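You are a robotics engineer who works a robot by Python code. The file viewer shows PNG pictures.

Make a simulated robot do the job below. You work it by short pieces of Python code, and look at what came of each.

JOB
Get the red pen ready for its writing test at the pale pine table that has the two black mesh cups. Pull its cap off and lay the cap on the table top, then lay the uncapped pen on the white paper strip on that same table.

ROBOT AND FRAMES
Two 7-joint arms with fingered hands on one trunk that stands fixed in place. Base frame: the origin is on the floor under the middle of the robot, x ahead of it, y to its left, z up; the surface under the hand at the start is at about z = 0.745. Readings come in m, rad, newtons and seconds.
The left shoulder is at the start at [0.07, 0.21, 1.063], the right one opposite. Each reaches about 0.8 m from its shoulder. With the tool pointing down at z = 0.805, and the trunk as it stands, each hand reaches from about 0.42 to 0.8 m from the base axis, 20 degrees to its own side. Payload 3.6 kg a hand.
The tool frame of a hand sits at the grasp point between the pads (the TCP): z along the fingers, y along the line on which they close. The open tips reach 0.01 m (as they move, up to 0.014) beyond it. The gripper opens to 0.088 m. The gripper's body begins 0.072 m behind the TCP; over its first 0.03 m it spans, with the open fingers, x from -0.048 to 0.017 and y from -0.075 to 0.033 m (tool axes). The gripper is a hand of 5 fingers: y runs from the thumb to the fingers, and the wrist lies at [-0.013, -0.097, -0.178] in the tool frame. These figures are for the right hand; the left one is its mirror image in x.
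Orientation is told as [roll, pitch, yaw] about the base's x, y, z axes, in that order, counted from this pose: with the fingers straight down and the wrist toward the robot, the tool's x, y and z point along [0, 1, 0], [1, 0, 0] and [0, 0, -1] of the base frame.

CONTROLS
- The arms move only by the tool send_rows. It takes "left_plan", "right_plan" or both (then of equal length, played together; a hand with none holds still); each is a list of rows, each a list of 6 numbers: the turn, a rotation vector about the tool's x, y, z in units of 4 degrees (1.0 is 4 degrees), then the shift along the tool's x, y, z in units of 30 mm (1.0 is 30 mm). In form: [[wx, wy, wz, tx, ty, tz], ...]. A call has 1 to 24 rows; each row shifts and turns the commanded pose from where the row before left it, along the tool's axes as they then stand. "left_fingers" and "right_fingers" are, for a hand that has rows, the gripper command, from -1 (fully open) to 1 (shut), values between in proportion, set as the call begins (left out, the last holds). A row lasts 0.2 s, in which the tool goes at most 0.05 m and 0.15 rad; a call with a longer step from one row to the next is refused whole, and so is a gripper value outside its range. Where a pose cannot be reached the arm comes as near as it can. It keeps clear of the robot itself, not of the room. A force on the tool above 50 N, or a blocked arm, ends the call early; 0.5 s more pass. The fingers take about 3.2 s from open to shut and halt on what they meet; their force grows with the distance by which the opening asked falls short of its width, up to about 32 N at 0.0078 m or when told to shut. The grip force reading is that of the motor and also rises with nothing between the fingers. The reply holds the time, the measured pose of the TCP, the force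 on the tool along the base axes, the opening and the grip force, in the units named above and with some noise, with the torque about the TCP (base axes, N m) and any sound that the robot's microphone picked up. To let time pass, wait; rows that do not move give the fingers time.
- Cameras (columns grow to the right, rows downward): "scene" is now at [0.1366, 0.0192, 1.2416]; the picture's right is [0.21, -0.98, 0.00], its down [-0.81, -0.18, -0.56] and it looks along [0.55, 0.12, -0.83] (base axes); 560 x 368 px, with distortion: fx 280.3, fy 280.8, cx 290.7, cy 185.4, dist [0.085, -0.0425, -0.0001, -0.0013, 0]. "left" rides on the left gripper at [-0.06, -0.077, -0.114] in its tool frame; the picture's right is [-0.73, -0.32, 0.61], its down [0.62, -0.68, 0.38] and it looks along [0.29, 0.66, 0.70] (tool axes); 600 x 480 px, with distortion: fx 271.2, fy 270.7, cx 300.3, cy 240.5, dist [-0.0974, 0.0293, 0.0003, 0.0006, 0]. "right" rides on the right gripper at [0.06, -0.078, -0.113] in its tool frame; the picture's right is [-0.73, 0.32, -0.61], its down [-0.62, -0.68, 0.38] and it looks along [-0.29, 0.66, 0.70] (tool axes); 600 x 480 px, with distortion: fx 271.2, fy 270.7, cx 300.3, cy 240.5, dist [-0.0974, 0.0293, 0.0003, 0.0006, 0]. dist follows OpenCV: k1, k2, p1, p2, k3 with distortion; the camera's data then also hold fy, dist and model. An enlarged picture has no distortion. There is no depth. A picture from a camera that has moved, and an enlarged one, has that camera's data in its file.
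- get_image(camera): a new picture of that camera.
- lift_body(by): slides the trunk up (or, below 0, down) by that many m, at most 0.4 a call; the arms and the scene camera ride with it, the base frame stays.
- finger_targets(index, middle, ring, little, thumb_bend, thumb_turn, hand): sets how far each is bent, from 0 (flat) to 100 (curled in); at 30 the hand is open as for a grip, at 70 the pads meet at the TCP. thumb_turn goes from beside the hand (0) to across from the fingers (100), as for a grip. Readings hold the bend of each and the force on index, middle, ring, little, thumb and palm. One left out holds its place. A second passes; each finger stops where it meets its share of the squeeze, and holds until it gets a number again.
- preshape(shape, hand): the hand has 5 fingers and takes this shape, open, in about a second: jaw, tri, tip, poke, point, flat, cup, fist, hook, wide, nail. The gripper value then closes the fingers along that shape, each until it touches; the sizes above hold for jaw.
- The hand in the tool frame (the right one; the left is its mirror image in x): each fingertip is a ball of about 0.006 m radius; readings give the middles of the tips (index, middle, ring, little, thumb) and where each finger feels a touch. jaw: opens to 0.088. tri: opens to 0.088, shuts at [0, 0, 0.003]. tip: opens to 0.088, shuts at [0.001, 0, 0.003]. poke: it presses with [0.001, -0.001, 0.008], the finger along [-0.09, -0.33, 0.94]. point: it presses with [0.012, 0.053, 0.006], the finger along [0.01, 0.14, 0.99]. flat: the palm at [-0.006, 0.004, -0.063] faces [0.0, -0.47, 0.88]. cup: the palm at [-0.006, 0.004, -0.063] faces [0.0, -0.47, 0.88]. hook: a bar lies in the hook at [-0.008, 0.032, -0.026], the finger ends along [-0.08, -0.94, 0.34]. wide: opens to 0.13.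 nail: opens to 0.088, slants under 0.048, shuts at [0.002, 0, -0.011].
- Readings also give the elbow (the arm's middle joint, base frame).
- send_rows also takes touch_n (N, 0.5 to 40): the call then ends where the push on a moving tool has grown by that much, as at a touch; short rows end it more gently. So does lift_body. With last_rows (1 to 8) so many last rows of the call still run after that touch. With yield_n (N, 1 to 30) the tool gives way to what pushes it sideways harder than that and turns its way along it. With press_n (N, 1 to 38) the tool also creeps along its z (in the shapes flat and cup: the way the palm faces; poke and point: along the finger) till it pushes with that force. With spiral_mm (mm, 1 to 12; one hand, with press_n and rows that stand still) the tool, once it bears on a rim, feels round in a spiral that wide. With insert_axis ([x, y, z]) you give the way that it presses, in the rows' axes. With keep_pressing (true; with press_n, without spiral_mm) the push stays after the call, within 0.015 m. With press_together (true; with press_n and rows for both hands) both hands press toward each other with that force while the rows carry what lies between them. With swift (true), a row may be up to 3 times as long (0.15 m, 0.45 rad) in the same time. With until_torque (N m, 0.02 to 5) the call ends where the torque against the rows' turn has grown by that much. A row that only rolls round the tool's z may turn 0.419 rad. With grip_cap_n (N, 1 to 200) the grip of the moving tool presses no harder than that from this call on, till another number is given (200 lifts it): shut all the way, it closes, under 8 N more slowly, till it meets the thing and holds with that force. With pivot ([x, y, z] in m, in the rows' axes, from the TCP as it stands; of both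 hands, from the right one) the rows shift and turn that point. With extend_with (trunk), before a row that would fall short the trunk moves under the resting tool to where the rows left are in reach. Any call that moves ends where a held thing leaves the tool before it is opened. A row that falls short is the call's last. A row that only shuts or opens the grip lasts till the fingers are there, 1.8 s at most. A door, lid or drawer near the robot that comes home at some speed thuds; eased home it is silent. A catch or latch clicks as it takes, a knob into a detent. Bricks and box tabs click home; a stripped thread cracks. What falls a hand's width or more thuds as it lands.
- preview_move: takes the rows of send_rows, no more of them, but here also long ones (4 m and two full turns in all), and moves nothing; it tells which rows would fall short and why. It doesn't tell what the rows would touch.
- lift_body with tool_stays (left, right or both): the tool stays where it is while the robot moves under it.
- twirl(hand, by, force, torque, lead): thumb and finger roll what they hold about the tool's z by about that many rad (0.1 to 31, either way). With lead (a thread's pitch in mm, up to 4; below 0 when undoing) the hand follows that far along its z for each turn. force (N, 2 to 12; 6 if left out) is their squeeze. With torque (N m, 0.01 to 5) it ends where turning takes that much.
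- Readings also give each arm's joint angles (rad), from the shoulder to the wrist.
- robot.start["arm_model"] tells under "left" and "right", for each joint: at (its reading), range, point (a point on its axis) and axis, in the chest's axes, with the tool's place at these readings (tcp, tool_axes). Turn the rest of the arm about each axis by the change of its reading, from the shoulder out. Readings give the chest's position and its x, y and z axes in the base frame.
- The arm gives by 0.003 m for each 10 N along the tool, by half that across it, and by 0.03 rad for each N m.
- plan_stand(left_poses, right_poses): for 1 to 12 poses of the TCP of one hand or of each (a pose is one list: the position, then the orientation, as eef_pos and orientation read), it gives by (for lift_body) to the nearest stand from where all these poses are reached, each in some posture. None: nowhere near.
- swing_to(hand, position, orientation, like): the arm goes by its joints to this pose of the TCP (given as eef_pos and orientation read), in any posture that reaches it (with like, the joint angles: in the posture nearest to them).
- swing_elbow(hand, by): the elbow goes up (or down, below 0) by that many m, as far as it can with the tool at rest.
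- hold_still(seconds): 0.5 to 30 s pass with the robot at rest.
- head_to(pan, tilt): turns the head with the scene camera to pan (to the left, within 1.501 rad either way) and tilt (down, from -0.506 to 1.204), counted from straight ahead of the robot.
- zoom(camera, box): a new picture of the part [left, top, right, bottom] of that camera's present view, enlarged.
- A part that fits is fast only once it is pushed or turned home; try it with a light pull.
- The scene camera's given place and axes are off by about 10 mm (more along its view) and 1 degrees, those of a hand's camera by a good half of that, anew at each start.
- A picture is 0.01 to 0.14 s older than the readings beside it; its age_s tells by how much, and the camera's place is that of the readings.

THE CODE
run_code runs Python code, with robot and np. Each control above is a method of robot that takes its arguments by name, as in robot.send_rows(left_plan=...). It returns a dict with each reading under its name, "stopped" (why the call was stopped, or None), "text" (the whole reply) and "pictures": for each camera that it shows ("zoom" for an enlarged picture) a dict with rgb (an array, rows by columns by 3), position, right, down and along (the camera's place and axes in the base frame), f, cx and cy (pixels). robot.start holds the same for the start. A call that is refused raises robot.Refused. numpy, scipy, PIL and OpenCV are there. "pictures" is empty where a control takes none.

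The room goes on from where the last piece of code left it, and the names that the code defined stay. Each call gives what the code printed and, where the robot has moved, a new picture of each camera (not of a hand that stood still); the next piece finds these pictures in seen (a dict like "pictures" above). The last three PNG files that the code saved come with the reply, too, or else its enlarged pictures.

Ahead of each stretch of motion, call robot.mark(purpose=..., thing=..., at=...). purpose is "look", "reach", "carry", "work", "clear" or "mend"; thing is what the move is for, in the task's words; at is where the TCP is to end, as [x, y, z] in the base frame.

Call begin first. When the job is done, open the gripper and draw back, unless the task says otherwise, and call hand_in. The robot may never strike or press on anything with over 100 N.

Request:
begin()

```text
The code runs in /workdir/runs/start0.
t: 0.0
left_eef_pos: [0.4607, 0.3349, 1.0282]
left_orientation: [0.0, 0.001, 0.0]
left_force: [-0.1, 0.0, 0.3]
left_ft_torque: [-0.03, 0.0, 0.02]
left_grip_width: 0.0878
left_grasp_force: 0.0
left_shape: jaw
left_bend: [30.0, 30.0, 30.0, 30.0, 30.0, 97.0]
left_finger forces: [0.0, 0.1, 0.0, 0.0, 0.1, 0.0]
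left_fingertips: [[-0.0048, 0.0487, 0.0019], [0.0076, 0.0502, 0.003], [0.0227, 0.0511, 0.0001], [0.0362, 0.0485, -0.0164], [0.0008, -0.0497, 0.0004]]
left_joint angles: [-0.093, 1.951, 0.374, 2.082, 1.632, -1.089, 0.705]
left_elbow: [0.1103, 0.4896, 1.1834]
right_eef_pos: [0.553, -0.1279, 0.9191]
right_orientation: [0.001, 0.002, 0.0]
right_force: [-0.5, 0.8, 0.9]
right_ft_torque: [-0.01, -0.01, 0.0]
right_grip_width: 0.0877
right_grasp_force: 0.0
right_shape: jaw
right_bend: [30.0, 30.0, 30.0, 30.0, 30.0, 97.0]
right_finger forces: [0.0, 0.0, 0.1, 0.1, 0.0, 0.1]
right_fingertips: [[0.0049, 0.0494, 0.002], [-0.0086, 0.0506, 0.0031], [-0.0235, 0.0499, -0.0002], [-0.0356, 0.0484, -0.016], [-0.0001, -0.0501, 0.0008]]
right_joint angles: [1.587, 0.744, -1.478, 1.915, 1.018, -1.412, 1.194]
right_elbow: [0.315, -0.3942, 1.0697]
trunk travel left (down, up): [-0.599, 0.341]
chest position: [0.0019, 0.0009, 1.0637]
chest axes: [[1.0, -0.0002, -0.0024], [0.0002, 1.0, -0.0007], [0.0024, 0.0007, 1.0]]
head pan, tilt: [0.216, 0.97]
at 0 s; pictures: scene, right, left
```

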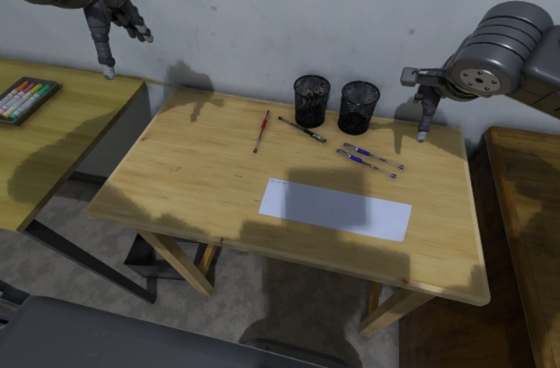

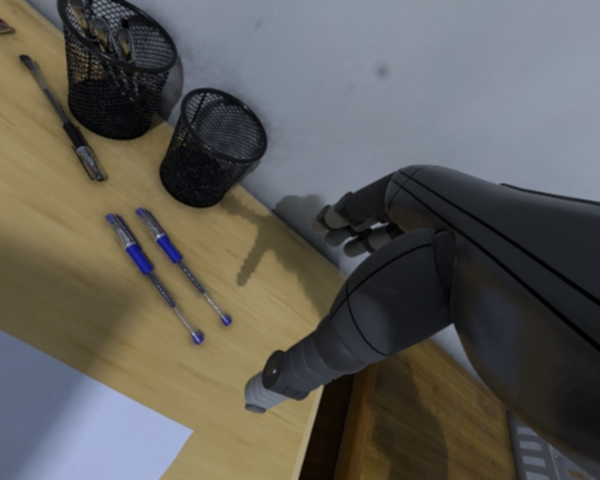

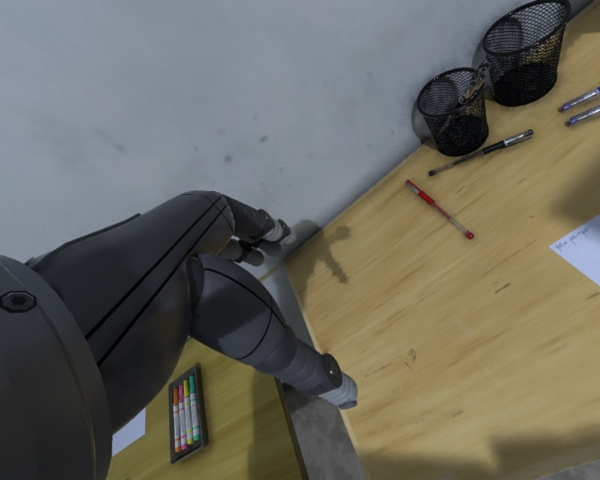

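```python
import numpy as np, cv2
from PIL import Image
S=robot.start
print(S.keys())
for k,p in S['pictures'].items():
    print(k,{a:(b if a!='rgb' else b.shape) for a,b in p.items()})
print(S['arm_model'])
z1=robot.zoom(camera='scene',box=[230,100,300,160])
z2=robot.zoom(camera='left',box=[390,165,490,250])
z3=robot.zoom(camera='scene',box=[220,60,440,260])
for i,z in enumerate([z1,z2,z3]):
    p=z['pictures']['zoom']; print({a:(b if a!='rgb' else b.shape) for a,b in p.items()})
    Image.fromarray(p['rgb']).save(f'z{i}.png')
```

```text
dict_keys(['stopped', 'text', 't', 'left_eef_pos', 'left_orientation', 'left_force', 'left_ft_torque', 'left_grip_width', 'left_grasp_force', 'left_shape', 'left_bend', 'left_finger forces', 'left_fingertips', 'left_joint angles', 'left_elbow', 'right_eef_pos', 'right_orientation', 'right_force', 'right_ft_torque', 'right_grip_width', 'right_grasp_force', 'right_shape', 'right_bend', 'right_finger forces', 'right_fingertips', 'right_joint angles', 'right_elbow', 'trunk travel left (down, up)', 'chest position', 'chest axes', 'head pan, tilt', 'pictures', 'arm_model'])
scene {'position': array([0.1366, 0.0192, 1.2416]), 'right': array([ 2.139e-01, -9.769e-01,  1.000e-04]), 'down': array([-0.8071, -0.1768, -0.5633]), 'along': array([ 0.5503,  0.1204, -0.8263]), 'f': 280.3, 'cx': 290.7, 'cy': 185.4, 'fy': 280.8, 'dist': array([ 0.085 , -0.0425, -0.0001, -0.0013,  0.    ]), 'model': 'radial', 'age_s': 0.02, 'rgb': (368, 560, 3)}
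right {'position': array([ 0.4766, -0.0644,  1.0322]), 'right': array([ 0.3223, -0.726 ,  0.6075]), 'down': array([-0.6816, -0.6233, -0.3833]), 'along': array([ 0.6569, -0.2905, -0.6958]), 'f': 271.2, 'cx': 300.3, 'cy': 240.5, 'fy': 270.7, 'dist': array([-0.0974,  0.0293,  0.0003,  0.0006,  0.    ]), 'model': 'radial', 'age_s': 0.05, 'rgb': (480, 600, 3)}
left {'position': array([0.3823, 0.2732, 1.1432]), 'right': array([-0.3237, -0.7265, -0.6061]), 'down': array([-0.6822,  0.6231, -0.3824]), 'along': array([ 0.6554,  0.2897, -0.6974]), 'f': 271.2, 'cx': 300.3, 'cy': 240.5, 'fy': 270.7, 'dist': array([-0.0974,  0.0293,  0.0003,  0.0006,  0.    ]), 'model': 'radial', 'age_s': 0.05, 'rgb': (480, 600, 3)}
{'left': {'at': [-0.09233, 1.9518, 0.37315, 2.08305, 1.63153, -1.08874, 0.70441], 'range': [[-1.15192, 2.96706], [-0.40143, 2.56563], [-2.56563, 2.56563], [0.03491, 2.51327], [-2.86234, 2.86234], [-1.41372, 1.41372], [-3.00197, 3.00197]], 'point': [[0.0674, 0.1417, 0.0004], [0.0674, 0.2096, 0.0005], [0.0705, 0.295, 0.0346], [0.1055, 0.4903, 0.1216], [0.1963, 0.4585, 0.1383], [0.3584, 0.345, 0.146], [0.3917, 0.3451, 0.1022]], 'axis': [[0.0, -1.0, -0.0007], [0.996, 0.0001, -0.0898], [-0.0334, -0.9281, -0.3709], [0.2854, 0.3468, -0.8935], [-0.8185, 0.5732, -0.0389], [-0.515, -0.7621, -0.3924], [-0.605, -0.0011, 0.7962]], 'slides': [False, False, False, False, False, False, False], 'tcp': [0.456, 0.3326, -0.0315], 'tool_axes': [[-0.0008, 1.0, 0.0008], [1.0, 0.0008, 0.004], [0.004, 0.0008, -1.0]]}, 'right': {'at': [1.58633, 0.74264, -1.47829, 1.9148, 1.01823, -1.41249, 1.19433], 'range': [[-1.15192, 2.96706], [-0.40143, 2.56563], [-2.56563, 2.56563], [0.03491, 2.51327], [-2.86234, 2.86234], [-1.41372, 1.41372], [-3.00197, 3.00197]], 'point': [[0.0674, -0.1431, 0.0002], [0.0674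, -0.211, 0.0002], [0.1352, -0.2732, 0.0014], [0.3129, -0.3971, 0.0072], [0.3755, -0.3229, 0.0174], [0.4515, -0.141, 0.0361], [0.4848, -0.1409, -0.0077]], 'axis': [[0.0, -1.0, -0.0007], [0.018, 0.0007, -0.9998], [0.7365, -0.6763, 0.0128], [-0.0804, -0.0687, 0.9944], [0.384, 0.9185, 0.0945], [0.7408, -0.3675, 0.5623], [0.6048, 0.0007, -0.7963]], 'slides': [False, False, False, False, False, False, False], 'tcp': [0.549, -0.1282, -0.1414], 'tool_axes': [[-0.0005, 1.0, 0.0005], [1.0, 0.0005, 0.0038], [0.0038, 0.0005, -1.0]]}}
{'position': array([0.1366, 0.0192, 1.2416]), 'right': array([ 2.139e-01, -9.769e-01,  1.000e-04]), 'down': array([-0.8071, -0.1768, -0.5633]), 'along': array([ 0.5503,  0.1204, -0.8263]), 'f': 1743.1, 'cx': 438.7, 'cy': 526.0, 'age_s': 0.02, 'rgb': (369, 560, 3)}
{'position': array([0.3823, 0.2732, 1.1432]), 'right': array([-0.3237, -0.7265, -0.6061]), 'down': array([-0.6822,  0.6231, -0.3824]), 'along': array([ 0.6554,  0.2897, -0.6974]), 'f': 1451.8, 'cx': -476.1, 'cy': 425.7, 'age_s': 0.05, 'rgb': (479, 600, 3)}
{'position': array([0.1366, 0.0192, 1.2416]), 'right': array([ 2.139e-01, -9.769e-01,  1.000e-04]), 'down': array([-0.8071, -0.1768, -0.5633]), 'along': array([ 0.5503,  0.1204, -0.8263]), 'f': 524.9, 'cx': 208.4, 'cy': 230.6, 'age_s': 0.02, 'rgb': (369, 560, 3)}
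at 0 s; pictures: z0.png, z1.png, z2.png
```

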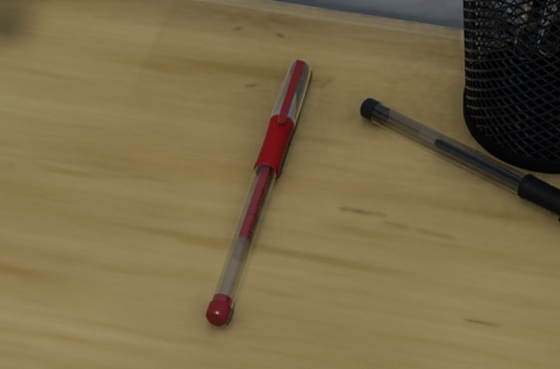

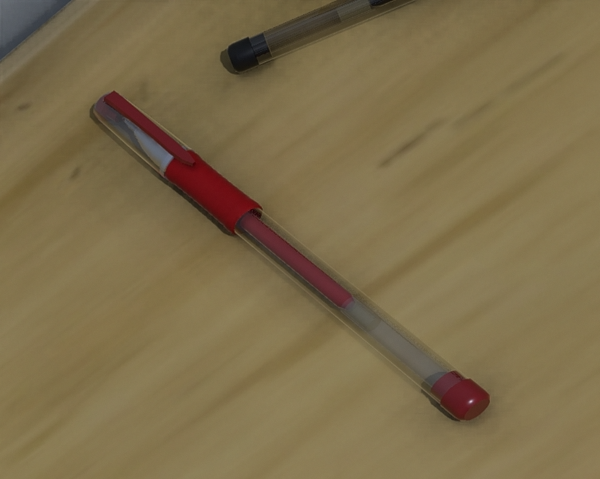

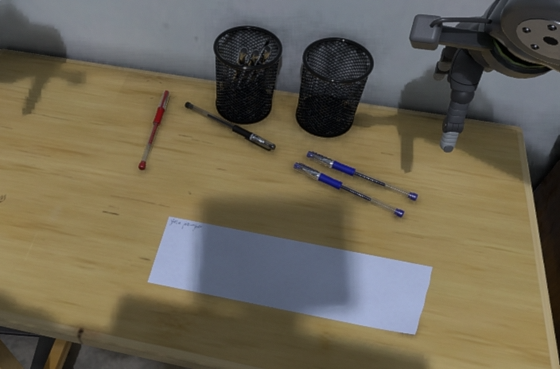

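```python
def ray(p,u,v):
    fx=p['f']; fy=p.get('fy',fx)
    if 'dist' in p and p['dist'] is not None:
        K=np.array([[fx,0,p['cx']],[0,fy,p['cy']],[0,0,1]])
        x,y=cv2.undistortPoints(np.array([[[u,v]]],float),K,np.array(p['dist'],float))[0,0]
    else:
        x=(u-p['cx'])/fx;y=(v-p['cy'])/fy
    d=np.array(p['along'])+x*np.array(p['right'])+y*np.array(p['down'])
    return np.array(p['position']),d/np.linalg.norm(d)
def onz(p,u,v,z):
    o,d=ray(p,u,v); return o+d*(z-o[2])/d[2]
def tri(rs):
    A=np.zeros((3,3));b=np.zeros(3)
    for o,d in rs:
        M=np.eye(3)-np.outer(d,d);A+=M;b+=M@o
    x=np.linalg.solve(A,b)
    return x,[np.linalg.norm(np.cross(x-o,d)) for o,d in rs]
def proj(p,X):
    d=np.array(X)-np.array(p['position']); x=d@np.array(p['right']);y=d@np.array(p['down']);z=d@np.array(p['along'])
    x/=z;y/=z
    if 'dist' in p:
        k1,k2,p1,p2,k3=p['dist'];r=x*x+y*y;s=1+k1*r+k2*r*r+k3*r**3
        x,y=x*s+2*p1*x*y+p2*(r+2*x*x),y*s+p1*(r+2*y*y)+2*p2*x*y
    return np.array([p['cx']+p['f']*x,p['cy']+p.get('fy',p['f'])*y])
np.set_printoptions(precision=4,suppress=True)
P1=z1['pictures']['zoom'];P2=z2['pictures']['zoom'];P3=z3['pictures']['zoom']
for n,a,b in [('cap end',(301,63),(101,101)),('cliptip',(283,122),(190,161)),('grip end',(265,170),(249,220)),('tail',(217,316),(477,407)),('black tail',(366,108),(235,57))]:
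    print(n,tri([ray(P1,*a),ray(P2,*b)]),onz(P1,*a,0.751),onz(P2,*b,0.751))
for a in [(169,217),(432,266),(416,334),(148,282)]:
    print('paper',onz(P3,*a,0.745))
Sp=S['pictures']
for a in [(88,210),(178,88),(463,128),(490,303)]:
    print('table',onz(Sp['scene'],*a,0.745))
print('paper corner',tri([ray(P3,169,217),ray(Sp['left'],549,247)]),tri([ray(P3,432,266),ray(Sp['right'],193,430)]))
for n,a in [('cup1 base',(243,105)),('cup2',(324,118)),('black cap',(275,148)),('blue1a',(308,154)),('blue1b',(415,197)),('blue2a',(294,165)),('blue2b',(402,213))]:
    print(n,onz(P3,*a,0.748))
z4=robot.zoom(camera='left',box=[398,172,448,212])
z5=robot.zoom(camera='right',box=[90,195,240,350])
z6=robot.zoom(camera='right',box=[95,200,175,285])
```

```text
cap end (array([0.7142, 0.2063, 0.7224]), [np.float64(0.0028277628922430556), np.float64(0.0028277628922429876)]) [0.6787 0.1965 0.751 ] [0.6947 0.2095 0.751 ]
cliptip (array([0.6694, 0.2022, 0.728 ]), [np.float64(0.0020537342537424014), np.float64(0.0020537342537423147)]) [0.6431 0.1945 0.751 ] [0.6556 0.2051 0.751 ]
grip end (array([0.6412, 0.2028, 0.7261]), [np.float64(0.001399180430263817), np.float64(0.0013991804302638917)]) [0.6152 0.1943 0.751 ] [0.6271 0.2063 0.751 ]
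tail (array([0.554 , 0.1988, 0.7303]), [np.float64(0.0007410435021087377), np.float64(0.0007410435021086885)]) [0.5379 0.1912 0.751 ] [0.5448 0.203  0.751 ]
black tail (array([0.6906, 0.1706, 0.725 ]), [np.float64(0.0035526676134270546), np.float64(0.003552667613427076)]) [0.6582 0.1637 0.751 ] [0.6752 0.1751 0.751 ]
paper [0.4762 0.1405 0.745 ]
paper [ 0.4739 -0.1576  0.745 ]
paper [ 0.3888 -0.1402  0.745 ]
paper [0.3882 0.1406 0.745 ]
table [0.3254 0.4671 0.745 ]
table [0.7156 0.461  0.745 ]
table [ 0.7204 -0.2801  0.745 ]
table [ 0.3113 -0.2743  0.745 ]
paper corner (array([0.4843, 0.1441, 0.7321]), [np.float64(0.0008269630566353841), np.float64(0.0008269630566354185)]) (array([ 0.4806, -0.166 ,  0.737 ]), [np.float64(0.005203962124771338), np.float64(0.005203962124771461)])
cup1 base [0.6773 0.0894 0.748 ]
cup2 [ 0.6758 -0.0206  0.748 ]
black cap [0.608  0.0354 0.748 ]
blue1a [ 0.6067 -0.0068  0.748 ]
blue1b [ 0.5652 -0.1387  0.748 ]
blue2a [0.5846 0.0082 0.748 ]
blue2b [ 0.5378 -0.1238  0.748 ]
at 0 s; pictures: 005_zoom.png, 006_zoom.png, 007_zoom.png
```

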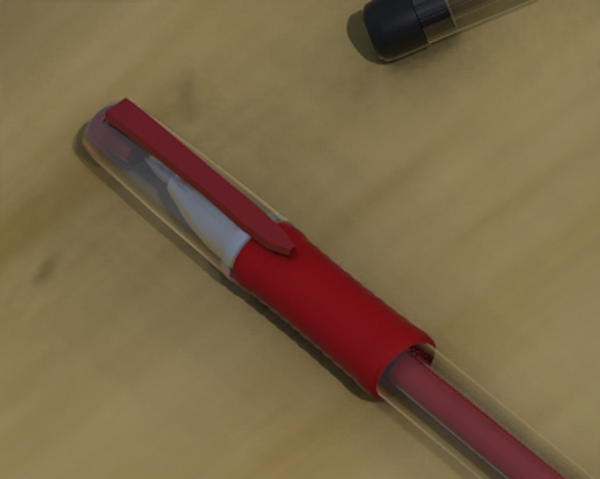

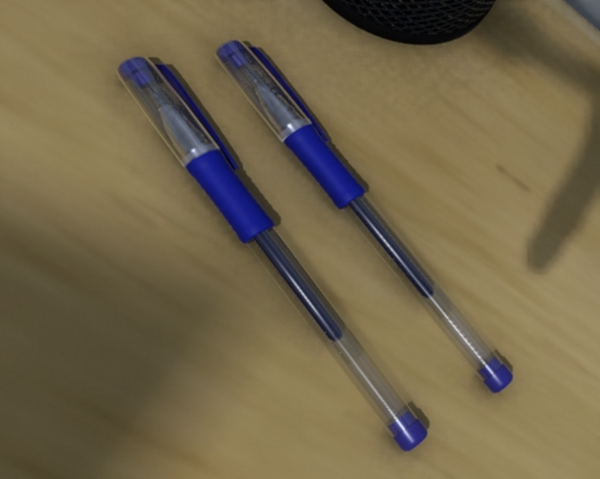

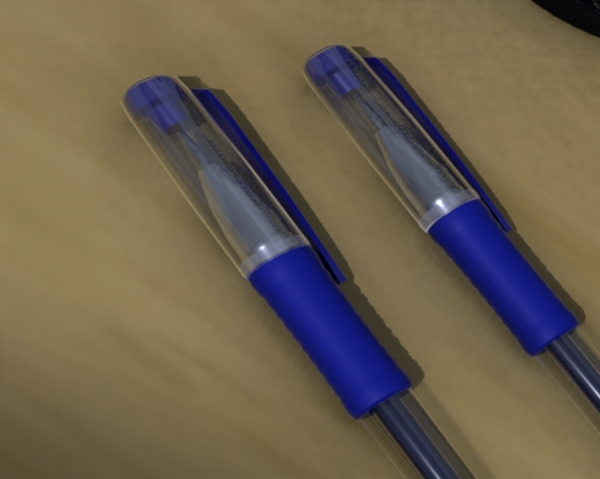

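```python
from scipy.spatial.transform import Rotation as Ro, Slerp
R0=np.array([[0,1,0],[1,0,0],[0,0,-1]],float).T
def Rof(o): return Ro.from_euler('xyz',o).as_matrix()@R0
def Oof(R): return Ro.from_matrix(R@R0.T).as_euler('xyz')
last=dict(S)
def upd(r):
    last.update({k:v for k,v in r.items() if k!='pictures'}); return r
def pose(h): return np.array(last[h+'_eef_pos'],float),Rof(last[h+'_orientation'])
def rows_from(poses,p,R):
    out=[]
    for q,Q in poses:
        w=Ro.from_matrix(R.T@Q).as_rotvec()/np.radians(4); t=R.T@(q-p)/0.03
        out.append([float(a) for a in np.r_[w,t]]); p,R=q,Q
    return out
def ease(n):
    s=np.arange(1,n+1)/n
    return 0.5*s+0.5*(3*s*s-2*s**3)
def path(p,R,q,Q,n,via=None,turn_by=1.0):
    sl=Slerp([0,1],Ro.from_matrix([R,Q])); out=[]
    q=np.array(q,float)
    for s in ease(n):
        if via is None: x=p+(q-p)*s
        else:
            c=[p]+[np.array(v,float) for v in via]+[q]
            while len(c)>1: c=[a+(b-a)*s for a,b in zip(c[:-1],c[1:])]
            x=c[0]
        out.append((x,sl(min(1,s/turn_by)).as_matrix()))
    return out
def plan(h,q,o,n,via=None,turn_by=1.0):
    p,R=pose(h); Q=Rof(o) if np.shape(o)==(3,) else o
    return rows_from(path(p,R,q,Q,n,via,turn_by),p,R)
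def show(r,hs=('left','right')):
    print('t',r.get('t'),'stopped',r.get('stopped'))
    for h in hs:
        for k in ['eef_pos','orientation','force','ft_torque','grip_width','grasp_force','shape','bend','finger forces','fingertips','joint angles']:
            if h+'_'+k in r: print(' ',h,k,r[h+'_'+k])
pi=np.pi
for yaw in (-pi/2,pi/2):
    print(yaw,robot.preview_move(left_plan=plan('left',[0.60,0.205,0.745],[0,0,yaw],16))['text'])
print(robot.plan_stand(left_poses=[[0.60,0.205,0.745,0,0,-pi/2],[0.46,0.08,0.81,0,0,-pi/2],[0.435,0.0,0.745,0,0,0]],right_poses=[[0.54,0.08,0.81,0,0,pi/2],[0.59,0.08,0.81,0,0,pi/2],[0.54,0.08,0.86,0,0,pi/2],[0.54,0.08,0.745,0,0,pi/2]])['text'])
print(robot.preview_move(right_plan=plan('right',[0.54,0.06,0.86],[0,0,pi/2],16))['text'])
```

```text
-1.5707963267948966 left hand would fall short: row 12, 13, 14, 15, 16 (row 12: joint 1, 5 at its end (1 is at the shoulder); short by 0.009 m and 0.035 rad; another posture of the arm reaches the last pose; with extend_with the robot looks for a place from which the rows are in reach)
left fingertips at the last pose, as now bent (base frame): [[0.594, 0.154, 0.744], [0.608, 0.153, 0.743], [0.622, 0.153, 0.746], [0.635, 0.155, 0.762], [0.599, 0.253, 0.745]]
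1.5707963267948966 left hand would fall short: row 11, 12, 13, 14, 15, 16 (row 11: joint 1, 2, 6 at its end (1 is at the shoulder); short by 0.017 m and 0.07 rad; another posture of the arm reaches the last pose; with extend_with the robot looks for a place from which the rows are in reach)
left fingertips at the last pose, as now bent (base frame): [[0.604, 0.253, 0.744], [0.59, 0.254, 0.743], [0.576, 0.254, 0.746], [0.563, 0.252, 0.762], [0.599, 0.154, 0.745]]
by: -0.1
every row is in reach
right fingertips at the last pose, as now bent (base frame): [[0.534, 0.109, 0.858], [0.548, 0.11, 0.857], [0.562, 0.11, 0.86], [0.575, 0.108, 0.876], [0.539, 0.01, 0.859]]
at 0 s; pictures: scene
```

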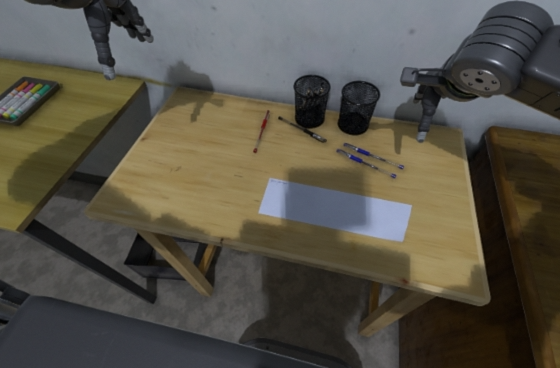

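```python
from scipy.optimize import least_squares
AM=S['arm_model']
def fk(h,q,dz=0.0):
    m=AM[h];R=np.eye(3);t=np.zeros(3);pts=[]
    for i in range(7):
        a=np.array(m['axis'][i]);a=a/np.linalg.norm(a);p=np.array(m['point'][i])
        pts.append(R@p+t)
        Ri=cv2.Rodrigues(a*(q[i]-m['at'][i]))[0]
        t=R@(p-Ri@p)+t;R=R@Ri
    C=np.array(S['chest axes']).T;c=np.array(S['chest position'])+[0,0,dz]
    return C@(R@np.array(m['tcp'])+t)+c, C@R@np.array(m['tool_axes']).T, np.array([C@p+c for p in pts])
def ik(h,p,R,q0,dz=0.0,w=1e-3,qr=None):
    rg=np.array(AM[h]['range']); qr=np.array(q0) if qr is None else qr
    def f(q):
        x,Q,_=fk(h,q,dz)
        return np.r_[x-p,0.2*cv2.Rodrigues(R.T@Q)[0].ravel(),w*(q-qr)]
    s=least_squares(f,np.clip(q0,rg[:,0]+1e-4,rg[:,1]-1e-4),bounds=(rg[:,0],rg[:,1]),max_nfev=60)
    return s.x,np.linalg.norm(s.fun[:6])
def sols(h,p,o,dz=0.0,n=30):
    rg=np.array(AM[h]['range']);rs=np.random.RandomState(0);out=[]
    for i in range(n):
        q,e=ik(h,np.array(p),Rof(o) if np.shape(o)==(3,) else o,rs.uniform(rg[:,0],rg[:,1]),dz,w=1e-4)
        if e<1e-3: out.append((np.min(np.minimum(q-rg[:,0],rg[:,1]-q)),q,fk(h,q,dz)[2][3]))
    out.sort(key=lambda a:-a[0]);return out
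np.set_printoptions(precision=3,suppress=True,linewidth=150)
print(fk('left',S['left_joint angles'])[0])
for h,p,o in [('left',[0.60,0.205,0.745],[0,0,-pi/2]),('left',[0.60,0.205,0.745],[0,0,pi/2]),('left',[0.46,0.08,0.81],[0,0,-pi/2]),('left',[0.435,0,0.745],[0,0,0]),('left',[0.435,0,0.745],[0,0,-pi]),('right',[0.54,0.08,0.81],[0,0,pi/2]),('right',[0.60,0.205,0.745],[0,0,pi/2]),('right',[0.435,0,0.745],[0,0,0])]:
    print(h,p,o)
    for s in sols(h,p,o)[:5]: print('   ',round(s[0],2),s[1],s[2])
```

```text
[0.458 0.333 1.031]
left [0.6, 0.205, 0.745] [0, 0, -1.5707963267948966]
    0.33 [ 1.503  0.538 -2.042  0.85  -0.55   1.088  1.512] [0.345 0.345 1.032]
    0.28 [ 1.423  0.564 -1.833  0.85   2.396 -1.135 -1.561] [0.339 0.351 1.016]
    0.25 [ 1.377  0.572 -1.719  0.85  -0.847  1.164  1.612] [0.337 0.352 1.007]
    0.24 [ 1.364  0.573 -1.687  0.85  -0.874  1.173  1.62 ] [0.336 0.352 1.005]
    0.23 [ 1.35   0.575 -1.652  0.85  -0.905  1.182  1.629] [0.335 0.353 1.002]
left [0.6, 0.205, 0.745] [0, 0, 1.5707963267948966]
    0.01 [ 1.687  0.154 -2.416  1.051  1.665 -1.405  2.422] [0.376 0.238 1.078]
    0.0 [ 1.684  0.158 -2.407  1.05  -1.484  1.41  -0.72 ] [0.376 0.239 1.077]
    0.0 [ 1.683  0.159 -2.405  1.05  -1.487  1.411 -0.72 ] [0.376 0.239 1.077]
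    0.0 [ 1.681  0.16  -2.401  1.051  1.651 -1.414  2.422] [0.376 0.24  1.076]
    0.0 [ 1.681  0.16  -2.401  1.051  1.651 -1.414  2.422] [0.376 0.24  1.076]
left [0.46, 0.08, 0.81] [0, 0, -1.5707963267948966]
    0.6 [ 1.561  0.787 -1.8    1.826 -1.211  0.813  2.406] [0.306 0.408 1.055]
    0.55 [ 1.493  0.796 -1.711  1.826 -1.263  0.862  2.429] [0.303 0.41  1.042]
    0.5 [ 1.417  0.801 -1.612  1.826 -1.316  0.916  2.449] [0.301 0.41  1.027]
    0.36 [ 1.229  0.791 -1.37   1.826 -1.434  1.051  2.481] [0.294 0.408 0.99 ]
    0.27 [ 1.925  0.644 -2.296  1.826  2.394 -0.543 -1.022] [0.318 0.377 1.135]
left [0.435, 0, 0.745] [0, 0, 0]
    0.22 [ 1.774  0.16  -2.262  2.042 -2.363  1.194 -0.938] [0.373 0.237 1.108]
    0.16 [ 1.704  0.213 -2.191  2.042 -2.39   1.257 -1.008] [0.374 0.252 1.088]
    0.15 [ 1.931  0.008 -2.421  2.042  0.829 -1.029  2.38 ] [0.364 0.194 1.152]
    0.09 [ 1.621  0.266 -2.107  2.042 -2.426  1.324 -1.086] [0.372 0.267 1.064]
    0.05 [ 2.029 -0.115 -2.52   2.042  0.846 -0.907  2.513] [0.351 0.158 1.176]
left [0.435, 0, 0.745] [0, 0, -3.141592653589793]
    0.03 [ 1.686 -0.033 -2.319  1.157 -0.552  1.38   0.771] [0.375 0.179 1.079]
    0.01 [ 1.652 -0.004 -2.248  1.157 -0.629  1.407  0.81 ] [0.376 0.187 1.071]
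    0.01 [ 1.65  -0.002 -2.244  1.157 -0.634  1.408  0.813] [0.376 0.187 1.07 ]
    0.0 [ 1.645  0.002 -2.235  1.157 -0.643  1.412  0.818] [0.376 0.188 1.069]
    0.0 [ 1.644  0.002 -2.233  1.157  2.497 -1.412 -2.323] [0.377 0.188 1.069]
right [0.54, 0.08, 0.81] [0, 0, 1.5707963267948966]
    0.59 [ 1.559  0.191 -1.815  1.203  2.106 -0.824 -0.792] [ 0.376 -0.241  1.053]
    0.59 [ 1.583  0.184 -1.856  1.203 -0.987  0.803  2.331] [ 0.376 -0.239  1.059]
    0.47 [ 1.436  0.208 -1.606  1.203 -1.259  0.941  2.418] [ 0.373 -0.245  1.022]
    0.44 [ 1.4    0.208 -1.546  1.203 -1.318  0.976  2.43 ] [ 0.371 -0.245  1.013]
    0.37 [ 1.338  0.203 -1.441  1.203 -1.417  1.039  2.446] [ 0.368 -0.244  0.997]
right [0.6, 0.205, 0.745] [0, 0, 1.5707963267948966]
right [0.435, 0, 0.745] [0, 0, 0]
    0.22 [ 1.774  0.16  -2.262  2.043 -2.364  1.194 -0.938] [ 0.373 -0.237  1.108]
    0.16 [ 1.705  0.212 -2.193  2.043 -2.391  1.256 -1.007] [ 0.374 -0.252  1.088]
    0.14 [ 1.931  0.008 -2.421  2.042  0.828 -1.029  2.379] [ 0.364 -0.193  1.152]
    0.09 [ 1.621  0.265 -2.108  2.043 -2.426  1.324 -1.086] [ 0.372 -0.267  1.064]
    0.05 [ 2.028 -0.114 -2.519  2.042  0.845 -0.908  2.512] [ 0.351 -0.158  1.176]
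at 0 s; pictures: none, as the robot has not moved
```

```python
qh,e=ik('left',np.array([0.595,0.205,0.83]),Rof([0,0,-pi/2]),[1.5,0.6,-1.8,0.9,2.35,-1.05,-1.5]);print(qh,e)
q0=np.array(S['left_joint angles'])
box=np.array([[x,y,z] for x in(-0.02,0.048) for y in(-0.057,0.062) for z in(-0.109,0.009)])
for tgt in ([0.595,0.205,0.83],[0.56,0.205,0.84]):
    qh,e=ik('left',np.array(tgt),Rof([0,0,-pi/2]),[1.5,0.6,-1.8,0.9,2.35,-1.05,-1.5]);print(qh,e)
    for s in np.linspace(0,1,11):
        p,R,pts=fk('left',q0+(qh-q0)*s); B=p+box@R.T
        print(round(s,1),p,Oof(R),'max x',B[:,0].max().round(3),'min y',B[:,1].min().round(3),'minz',B[:,2].min().round(3),'elbow',pts[3])
```

```text
[ 1.629  0.647 -1.908  1.031  2.429 -1.173 -1.43 ] 1.0389109560799773e-06
[ 1.629  0.647 -1.908  1.031  2.429 -1.173 -1.43 ] 1.0389109560799773e-06
0.0 [0.458 0.333 1.031] [-0.002 -0.002  0.002] max x 0.52 min y 0.313 minz 1.022 elbow [0.108 0.491 1.184]
0.1 [0.453 0.38  1.005] [-0.098  0.05  -0.009] max x 0.521 min y 0.359 minz 0.988 elbow [0.092 0.507 1.146]
0.2 [0.451 0.404 0.967] [-0.211  0.083 -0.082] max x 0.527 min y 0.377 minz 0.943 elbow [0.089 0.515 1.104]
0.3 [0.456 0.404 0.925] [-0.322  0.084 -0.205] max x 0.54 min y 0.37 minz 0.896 elbow [0.1   0.517 1.064]
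0.4 [0.468 0.384 0.885] [-0.411  0.051 -0.364] max x 0.56 min y 0.342 minz 0.854 elbow [0.123 0.512 1.03 ]
0.5 [0.484 0.35  0.851] [-0.46  -0.008 -0.545] max x 0.584 min y 0.299 minz 0.822 elbow [0.155 0.5   1.005]
0.6 [0.503 0.309 0.827] [-0.458 -0.074 -0.742] max x 0.606 min y 0.251 minz 0.794 elbow [0.194 0.483 0.993]
0.7 [0.522 0.267 0.812] [-0.4   -0.125 -0.951] max x 0.622 min y 0.204 minz 0.778 elbow [0.235 0.461 0.993]
0.8 [0.542 0.233 0.807] [-0.295 -0.14  -1.167] max x 0.632 min y 0.168 minz 0.776 elbow [0.273 0.434 1.008]
0.9 [0.566 0.212 0.811] [-0.155 -0.101 -1.379] max x 0.639 min y 0.146 minz 0.789 elbow [0.306 0.405 1.034]
1.0 [0.595 0.205 0.83 ] [ 0.    -0.    -1.571] max x 0.643 min y 0.143 minz 0.821 elbow [0.331 0.373 1.07 ]
[ 1.644  0.787 -1.85   1.285  2.321 -1.123 -1.302] 5.29443173355228e-06
0.0 [0.458 0.333 1.031] [-0.002 -0.002  0.002] max x 0.52 min y 0.313 minz 1.022 elbow [0.108 0.491 1.184]
0.1 [0.451 0.374 1.007] [-0.078  0.042 -0.022] max x 0.519 min y 0.352 minz 0.992 elbow [0.091 0.505 1.15 ]
0.2 [0.448 0.394 0.975] [-0.169  0.068 -0.099] max x 0.523 min y 0.367 minz 0.954 elbow [0.087 0.514 1.113]
0.3 [0.451 0.394 0.939] [-0.26   0.067 -0.22 ] max x 0.534 min y 0.36 minz 0.914 elbow [0.094 0.517 1.076]
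0.4 [0.46  0.377 0.905] [-0.333  0.038 -0.376] max x 0.551 min y 0.334 minz 0.878 elbow [0.113 0.515 1.045]
0.5 [0.474 0.347 0.876] [-0.372 -0.014 -0.555] max x 0.57 min y 0.295 minz 0.849 elbow [0.141 0.507 1.021]
0.6 [0.49  0.309 0.854] [-0.369 -0.071 -0.75 ] max x 0.588 min y 0.251 minz 0.825 elbow [0.175 0.494 1.008]
0.7 [0.506 0.27  0.84 ] [-0.32  -0.114 -0.959] max x 0.601 min y 0.207 minz 0.81 elbow [0.213 0.477 1.007]
0.8 [0.522 0.237 0.833] [-0.232 -0.125 -1.173] max x 0.607 min y 0.171 minz 0.806 elbow [0.249 0.457 1.018]
0.9 [0.539 0.214 0.832] [-0.12  -0.089 -1.381] max x 0.608 min y 0.149 minz 0.812 elbow [0.281 0.433 1.041]
1.0 [0.56  0.205 0.84 ] [-0.    -0.    -1.571] max x 0.608 min y 0.143 minz 0.831 elbow [0.306 0.408 1.073]
at 0 s; pictures: none, as the robot has not moved
```

```python
tgt=[0.59,0.205,0.84]
qh,e=ik('left',np.array(tgt),Rof([0,0,-pi/2]),[1.6,0.6,-1.9,1.0,2.4,-1.1,-1.4]);print(qh,e)
robot.mark(purpose='reach',thing='red pen',at=[0.60,0.205,0.745])
r=upd(robot.preshape(shape='nail',hand='left'));show(r,['left'])
r=upd(robot.swing_to(hand='left',position=tgt,orientation=[0,0,-pi/2],like=[float(a) for a in qh]));print(r['text'])
```

```text
[ 1.65   0.672 -1.901  1.078  2.415 -1.174 -1.4  ] 6.807725126389286e-07
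t 0.9 stopped None
  left eef_pos [0.4617, 0.3336, 1.03]
  left orientation [-0.002, 0.002, 0.002]
  left force [0.6, 0.5, 0.5]
  left ft_torque [0.02, -0.02, 0.0]
  left grip_width 0.0878
  left grasp_force 0.0
  left shape nail
  left bend [30.0, 90.0, 92.0, 92.0, 33.0, 97.0]
  left finger forces [0.0, 0.0, 0.0, 0.0, 0.1, 0.1]
  left fingertips [[0.0004, 0.0488, 0.0014], [0.008, -0.0029, -0.0352], [0.0209, -0.0065, -0.0435], [0.0312, -0.0063, -0.047], [0.0008, -0.0497, 0.0004]]
  left joint angles [-0.093, 1.951, 0.374, 2.08, 1.634, -1.089, 0.702]
t: 5.0
left_eef_pos: [0.5905, 0.2049, 0.8393]
left_orientation: [-0.001, 0.0, -1.568]
left_force: [-0.2, 0.0, -0.4]
left_ft_torque: [-0.01, -0.01, 0.01]
left_grip_width: 0.0878
left_grasp_force: 0.0
left_shape: nail
left_bend: [30.0, 93.0, 95.0, 96.0, 30.0, 97.0]
left_finger forces: [0.1, 0.1, 0.1, 0.0, 0.1, 0.0]
left_fingertips: [[0.0004, 0.0488, 0.0014], [0.0075, -0.0033, -0.0388], [0.0209, -0.006, -0.0472], [0.031, -0.0065, -0.0513], [0.0008, -0.0497, 0.0004]]
left_joint angles: [1.677, 0.684, -1.937, 1.11, 2.435, -1.154, -1.395]
left_elbow: [0.325, 0.3826, 1.0799]
right_eef_pos: [0.5544, -0.1273, 0.9187]
right_orientation: [-0.001, 0.002, 0.0]
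right_force: [-0.2, -0.2, 0.3]
right_ft_torque: [-0.01, -0.02, 0.03]
right_grip_width: 0.0877
right_grasp_force: 0.0
right_shape: jaw
right_bend: [30.0, 30.0, 30.0, 30.0, 30.0, 97.0]
right_finger forces: [0.0, 0.1, 0.1, 0.0, 0.0, 0.0]
right_fingertips: [[0.0049, 0.0494, 0.002], [-0.0086, 0.0506, 0.0031], [-0.0235, 0.0499, -0.0002], [-0.0356, 0.0484, -0.016], [-0.0001, -0.0501, 0.0008]]
right_joint angles: [1.587, 0.744, -1.478, 1.918, 1.019, -1.414, 1.196]
right_elbow: [0.3153, -0.3966, 1.0729]
trunk travel left (down, up): [-0.599, 0.341]
chest position: [0.0034, -0.0005, 1.0623]
chest axes: [[1.0, 0.0, -0.0034], [0.0, 1.0, -0.0002], [0.0034, 0.0002, 1.0]]
head pan, tilt: [0.216, 0.97]
at 5 s; pictures: scene, left
```

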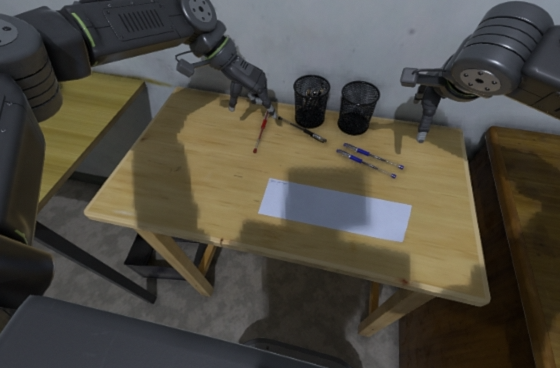

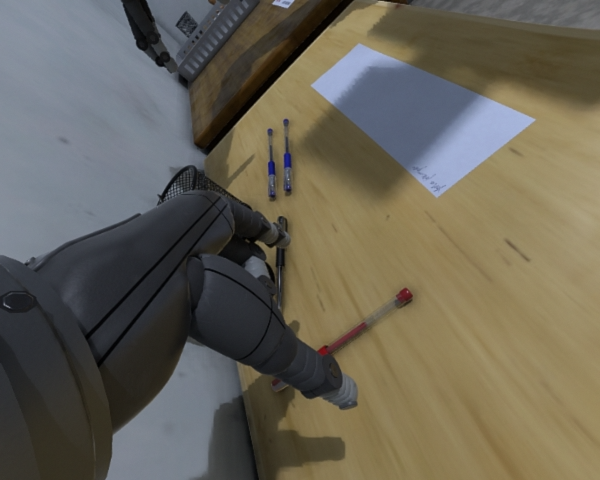

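```python
L1=seen['left'];C1=seen['scene'];poseL1=pose('left')
za=robot.zoom(camera='left',box=[260,270,430,410])['pictures']['zoom']
zb=robot.zoom(camera='left',box=[240,105,380,255])['pictures']['zoom']
zc=robot.zoom(camera='scene',box=[210,80,310,160])['pictures']['zoom']
for i,p in enumerate([za,zb,zc]):
    print({a:(b if a!='rgb' else b.shape) for a,b in p.items()})
    Image.fromarray(p['rgb']).resize((p['rgb'].shape[1]*2,p['rgb'].shape[0]*2),Image.BICUBIC).save(f'z{i}.png')
```

```text
{'position': array([0.529, 0.282, 0.955]), 'right': array([-0.729,  0.32 , -0.605]), 'down': array([ 0.62 ,  0.684, -0.386]), 'along': array([ 0.29 , -0.656, -0.697]), 'f': 868.6, 'cx': 148.1, 'cy': -95.1, 'age_s': 0.037, 'rgb': (479, 600, 3)}
{'position': array([0.529, 0.282, 0.955]), 'right': array([-0.729,  0.32 , -0.605]), 'down': array([ 0.62 ,  0.684, -0.386]), 'along': array([ 0.29 , -0.656, -0.697]), 'f': 839.0, 'cx': 268.9, 'cy': 433.3, 'age_s': 0.037, 'rgb': (479, 600, 3)}
{'position': array([0.138, 0.019, 1.242]), 'right': array([ 0.214, -0.977, -0.001]), 'down': array([-0.808, -0.177, -0.563]), 'along': array([ 0.549,  0.121, -0.827]), 'f': 1311.7, 'cx': 422.0, 'cy': 486.8, 'age_s': 0.04, 'rgb': (369, 560, 3)}
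at 5 s; pictures: z0.png, z1.png, z2.png
```

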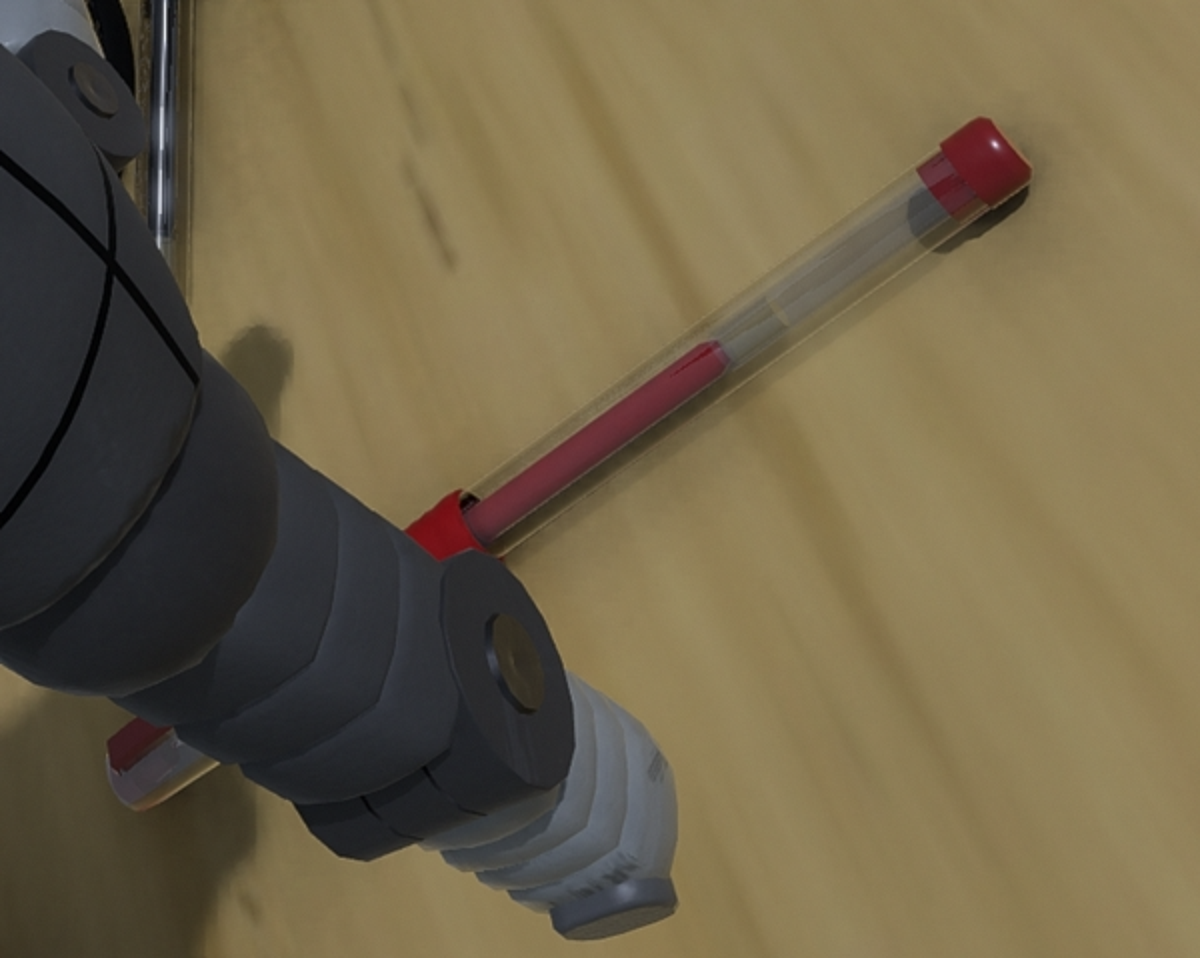

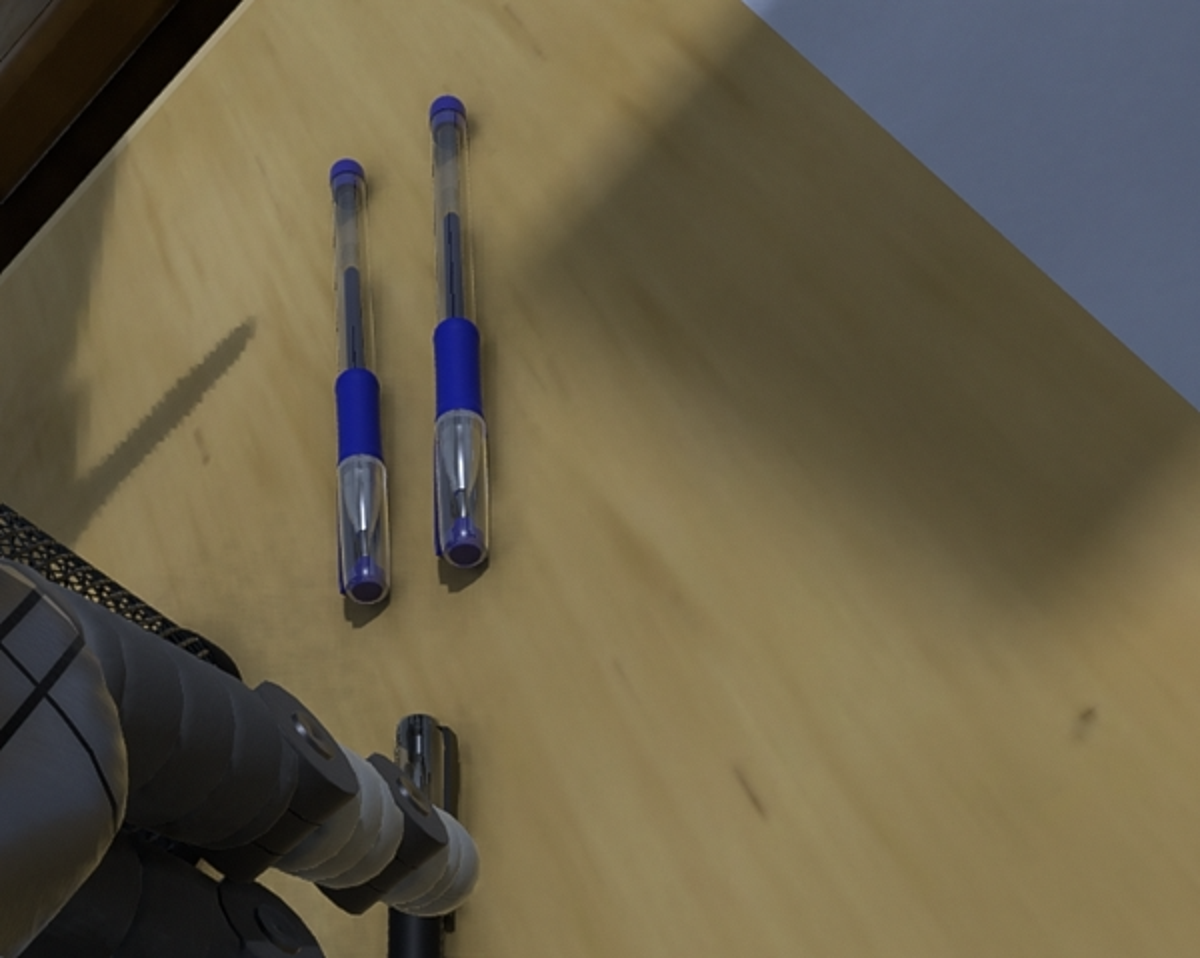

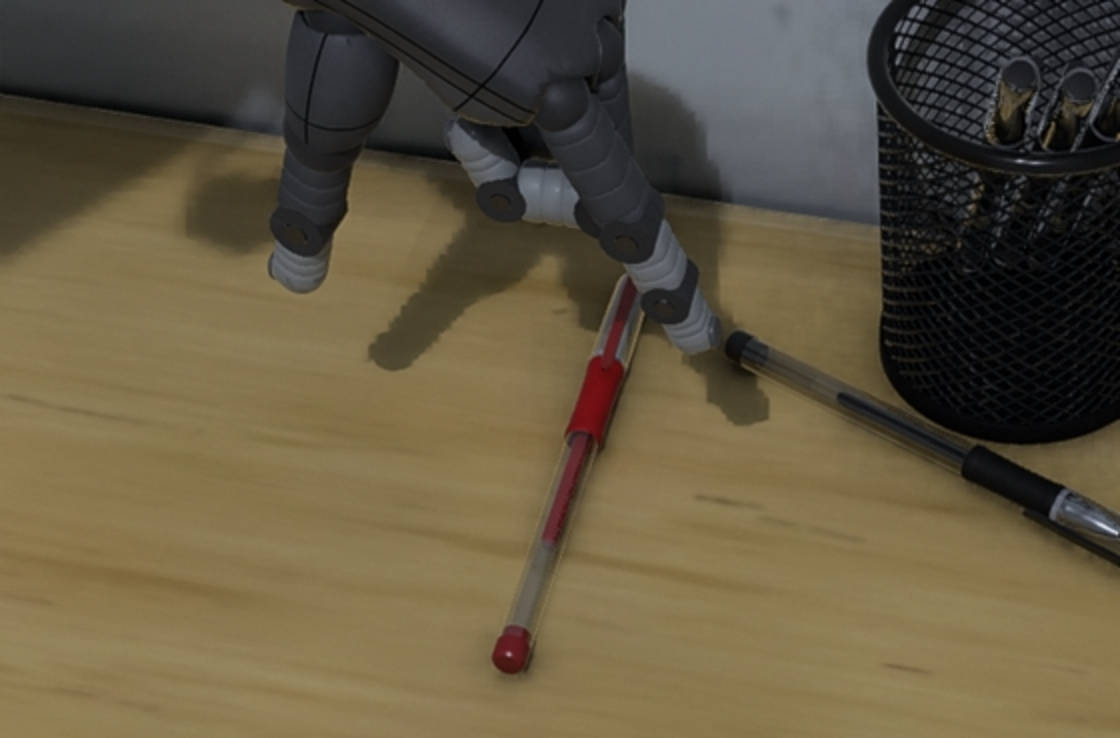

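```python
Z5=z5['pictures']['zoom']
def h2(u,v): return ((u+0.5)/2-0.5,(v+0.5)/2-0.5)
obs=[('tail','left',za,h2(986,162),1.5),('tail','left',P2,(466,399),2),('tail','scene',zc,h2(511,652),1.5),('tail','scene',P1,(218,312),2),
('ink','left',za,h2(717,355),2),('ink','left',P2,(346,301),3),('ink','scene',zc,h2(549,541),2),
('grip','left',za,h2(480,523),3),('grip','left',P2,(248,220),3),('grip','scene',zc,h2(582,440),2),
('capend','left',za,h2(127,775),4),('capend','left',P2,(103,106),4),('capend','scene',P1,(301,71),4),
('pFL','left',L1,(437,197),1),('pNL','left',L1,(536,120),1),('pNR','left',L1,(360,43),1),('pFR','left',L1,(311,85),1),
('pFL','scene',P3,(169,217),1),('pNL','scene',P3,(148,282),1),('pNR','scene',P3,(416,334),1),('pFR','scene',P3,(432,266),1),
('pFL','left',Sp['left'],(549,247),1),('pFR','right',Sp['right'],(193,430),1),
('b1t','left',zb,h2(347,175),1.5),('b2t','left',zb,h2(448,112),1.5),('b1t','right',Z5,(497,378),2),('b2t','right',Z5,(409,434),2),('b1t','scene',P3,(414,197),1.5),('b2t','scene',P3,(400,213),1.5),
('b1c','left',zb,h2(367,588),2),('b2c','left',zb,h2(464,550),2),('b1c','right',Z5,(229,49),3),('b2c','right',Z5,(132,66),3),
('th','left',za,h2(600,850),15),('ix','left',zb,h2(430,865),4),('th','scene',zc,h2(300,266),2),('ix','scene',zc,h2(692,328),2)]
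known={'th':poseL1[0]+poseL1[1]@np.array([0.0008,-0.0497,0.0004]),'ix':poseL1[0]+poseL1[1]@np.array([0.0004,0.0488,0.0014])}
height={'tail':.005,'ink':.0052,'grip':.0054,'capend':.0058,'pFL':0,'pNL':0,'pNR':0,'pFR':0,'b1t':.005,'b2t':.005,'b1c':.0058,'b2c':.0058}
def corr(p,c):
    A=np.array([p['right'],p['down'],p['along']]).T
    B=A@Ro.from_rotvec(c[3:]).as_matrix();q=dict(p)
    q['position']=np.array(p['position'])+A@c[:3];q['right'],q['down'],q['along']=B.T
    return q
def ba(ztab=0.745,sz=0.01):
    names=list(height);cams=['scene','left','right']
    x0=np.zeros(19+2*len(names));x0[18]=ztab
    for i,n in enumerate(names):
        o=[a for a in obs if a[0]==n][0];x0[19+2*i:21+2*i]=onz(o[2],*o[3],0.745)[:2]
    def un(x):
        C={c:x[6*i:6*i+6] for i,c in enumerate(cams)}
        X={n:np.r_[x[19+2*i:21+2*i],x[18]+height[n]] for i,n in enumerate(names)};X.update(known);return C,X
    def f(x):
        C,X=un(x);r=[]
        for n,c,p,uv,s in obs: r+=list((proj(corr(p,C[c]),X[n])-uv)/np.hypot(s,0.002*p['f']))
        for c in cams:
            k=1 if c=='scene' else .6
            r+=list(C[c]/(k*np.array([.007,.007,.012,.012,.012,.012])))
        r.append((x[18]-ztab)/sz);return np.array(r)
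    s=least_squares(f,x0);C,X=un(s.x);sd=np.sqrt(np.diag(np.linalg.inv(s.jac.T@s.jac)))
    print('cost',s.cost,'ztab',s.x[18],sd[18]);print(C)
    for i,n in enumerate(names): print(n,X[n],sd[19+2*i:21+2*i])
    print(np.abs(s.fun).max());return C,X,s.x[18]
np.set_printoptions(precision=4,suppress=True,linewidth=150)
CC,XX,zt=ba()
```

```text
cost 11.486332767274622 ztab 0.7480795759867258 0.0017364559024265105
{'scene': array([ 0.0016, -0.0025, -0.0272,  0.0097, -0.0028, -0.0038]), 'left': array([-0.0035, -0.0037,  0.0004,  0.0012,  0.0069, -0.0075]), 'right': array([-0.0008,  0.002 ,  0.0066, -0.0015,  0.0005,  0.0001])}
tail [0.553  0.1996 0.7531] [0.0007 0.0007]
ink [0.5931 0.2015 0.7533] [0.0009 0.0008]
grip [0.6315 0.203  0.7535] [0.0012 0.001 ]
capend [0.6958 0.206  0.7539] [0.0018 0.0013]
pFL [0.4853 0.1445 0.7481] [0.0009 0.0011]
pNL [0.3929 0.1441 0.7481] [0.0015 0.0014]
pNR [ 0.3922 -0.1497  0.7481] [0.0022 0.0036]
pFR [ 0.4829 -0.168   0.7481] [0.0018 0.0036]
b1t [ 0.5797 -0.1455  0.7531] [0.0017 0.0034]
b2t [ 0.5494 -0.1292  0.7531] [0.0016 0.0032]
b1c [ 0.6214 -0.0067  0.7539] [0.0016 0.0025]
b2c [0.5978 0.0074 0.7539] [0.0015 0.0024]
2.2658535550534205
at 5 s; pictures: none, as the robot has not moved
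```

```python
yawL=-pi/2+np.arctan2(0.0064,0.143)
robot.mark(purpose='reach',thing='red pen',at=[0.601,0.202,0.748])
r=upd(robot.send_rows(left_plan=plan('left',[0.602,0.2018,0.768],[0,0,yawL],11),left_fingers=1-2*0.023/0.088,touch_n=None) if False else robot.send_rows(left_plan=plan('left',[0.602,0.2018,0.768],[0,0,yawL],11),left_fingers=1-2*0.023/0.088));show(r,['left'])
def Z(cam,box,name,k=2):
    p=robot.zoom(camera=cam,box=[int(b) for b in box])['pictures']['zoom']
    Image.fromarray(p['rgb']).resize((p['rgb'].shape[1]*k,p['rgb'].shape[0]*k),Image.BICUBIC).save(name+'.png');return p
za2=Z('left',[230,200,470,392],'z0');zc2=Z('scene',[210,90,310,170],'z1')
```

```text
t 7.8 stopped None
  left eef_pos [0.6008, 0.2016, 0.7693]
  left orientation [0.001, -0.001, -1.528]
  left force [-0.7, 0.0, -0.3]
  left ft_torque [0.0, 0.02, -0.02]
  left grip_width 0.0242
  left grasp_force 0.0
  left shape nail
  left bend [70.0, 93.0, 95.0, 96.0, 50.0, 100.0]
  left finger forces [0.0, 0.1, 0.0, 0.0, 0.0, 0.1]
  left fingertips [[-0.0019, 0.0178, -0.0098], [0.0064, -0.0024, -0.04], [0.0216, -0.0064, -0.0462], [0.03, -0.0072, -0.0515], [-0.0022, -0.0191, -0.0116]]
  left joint angles [1.522, 0.613, -1.923, 0.976, 2.445, -1.073, -1.478]
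at 8 s; pictures: scene, left, z0.png, z1.png
```

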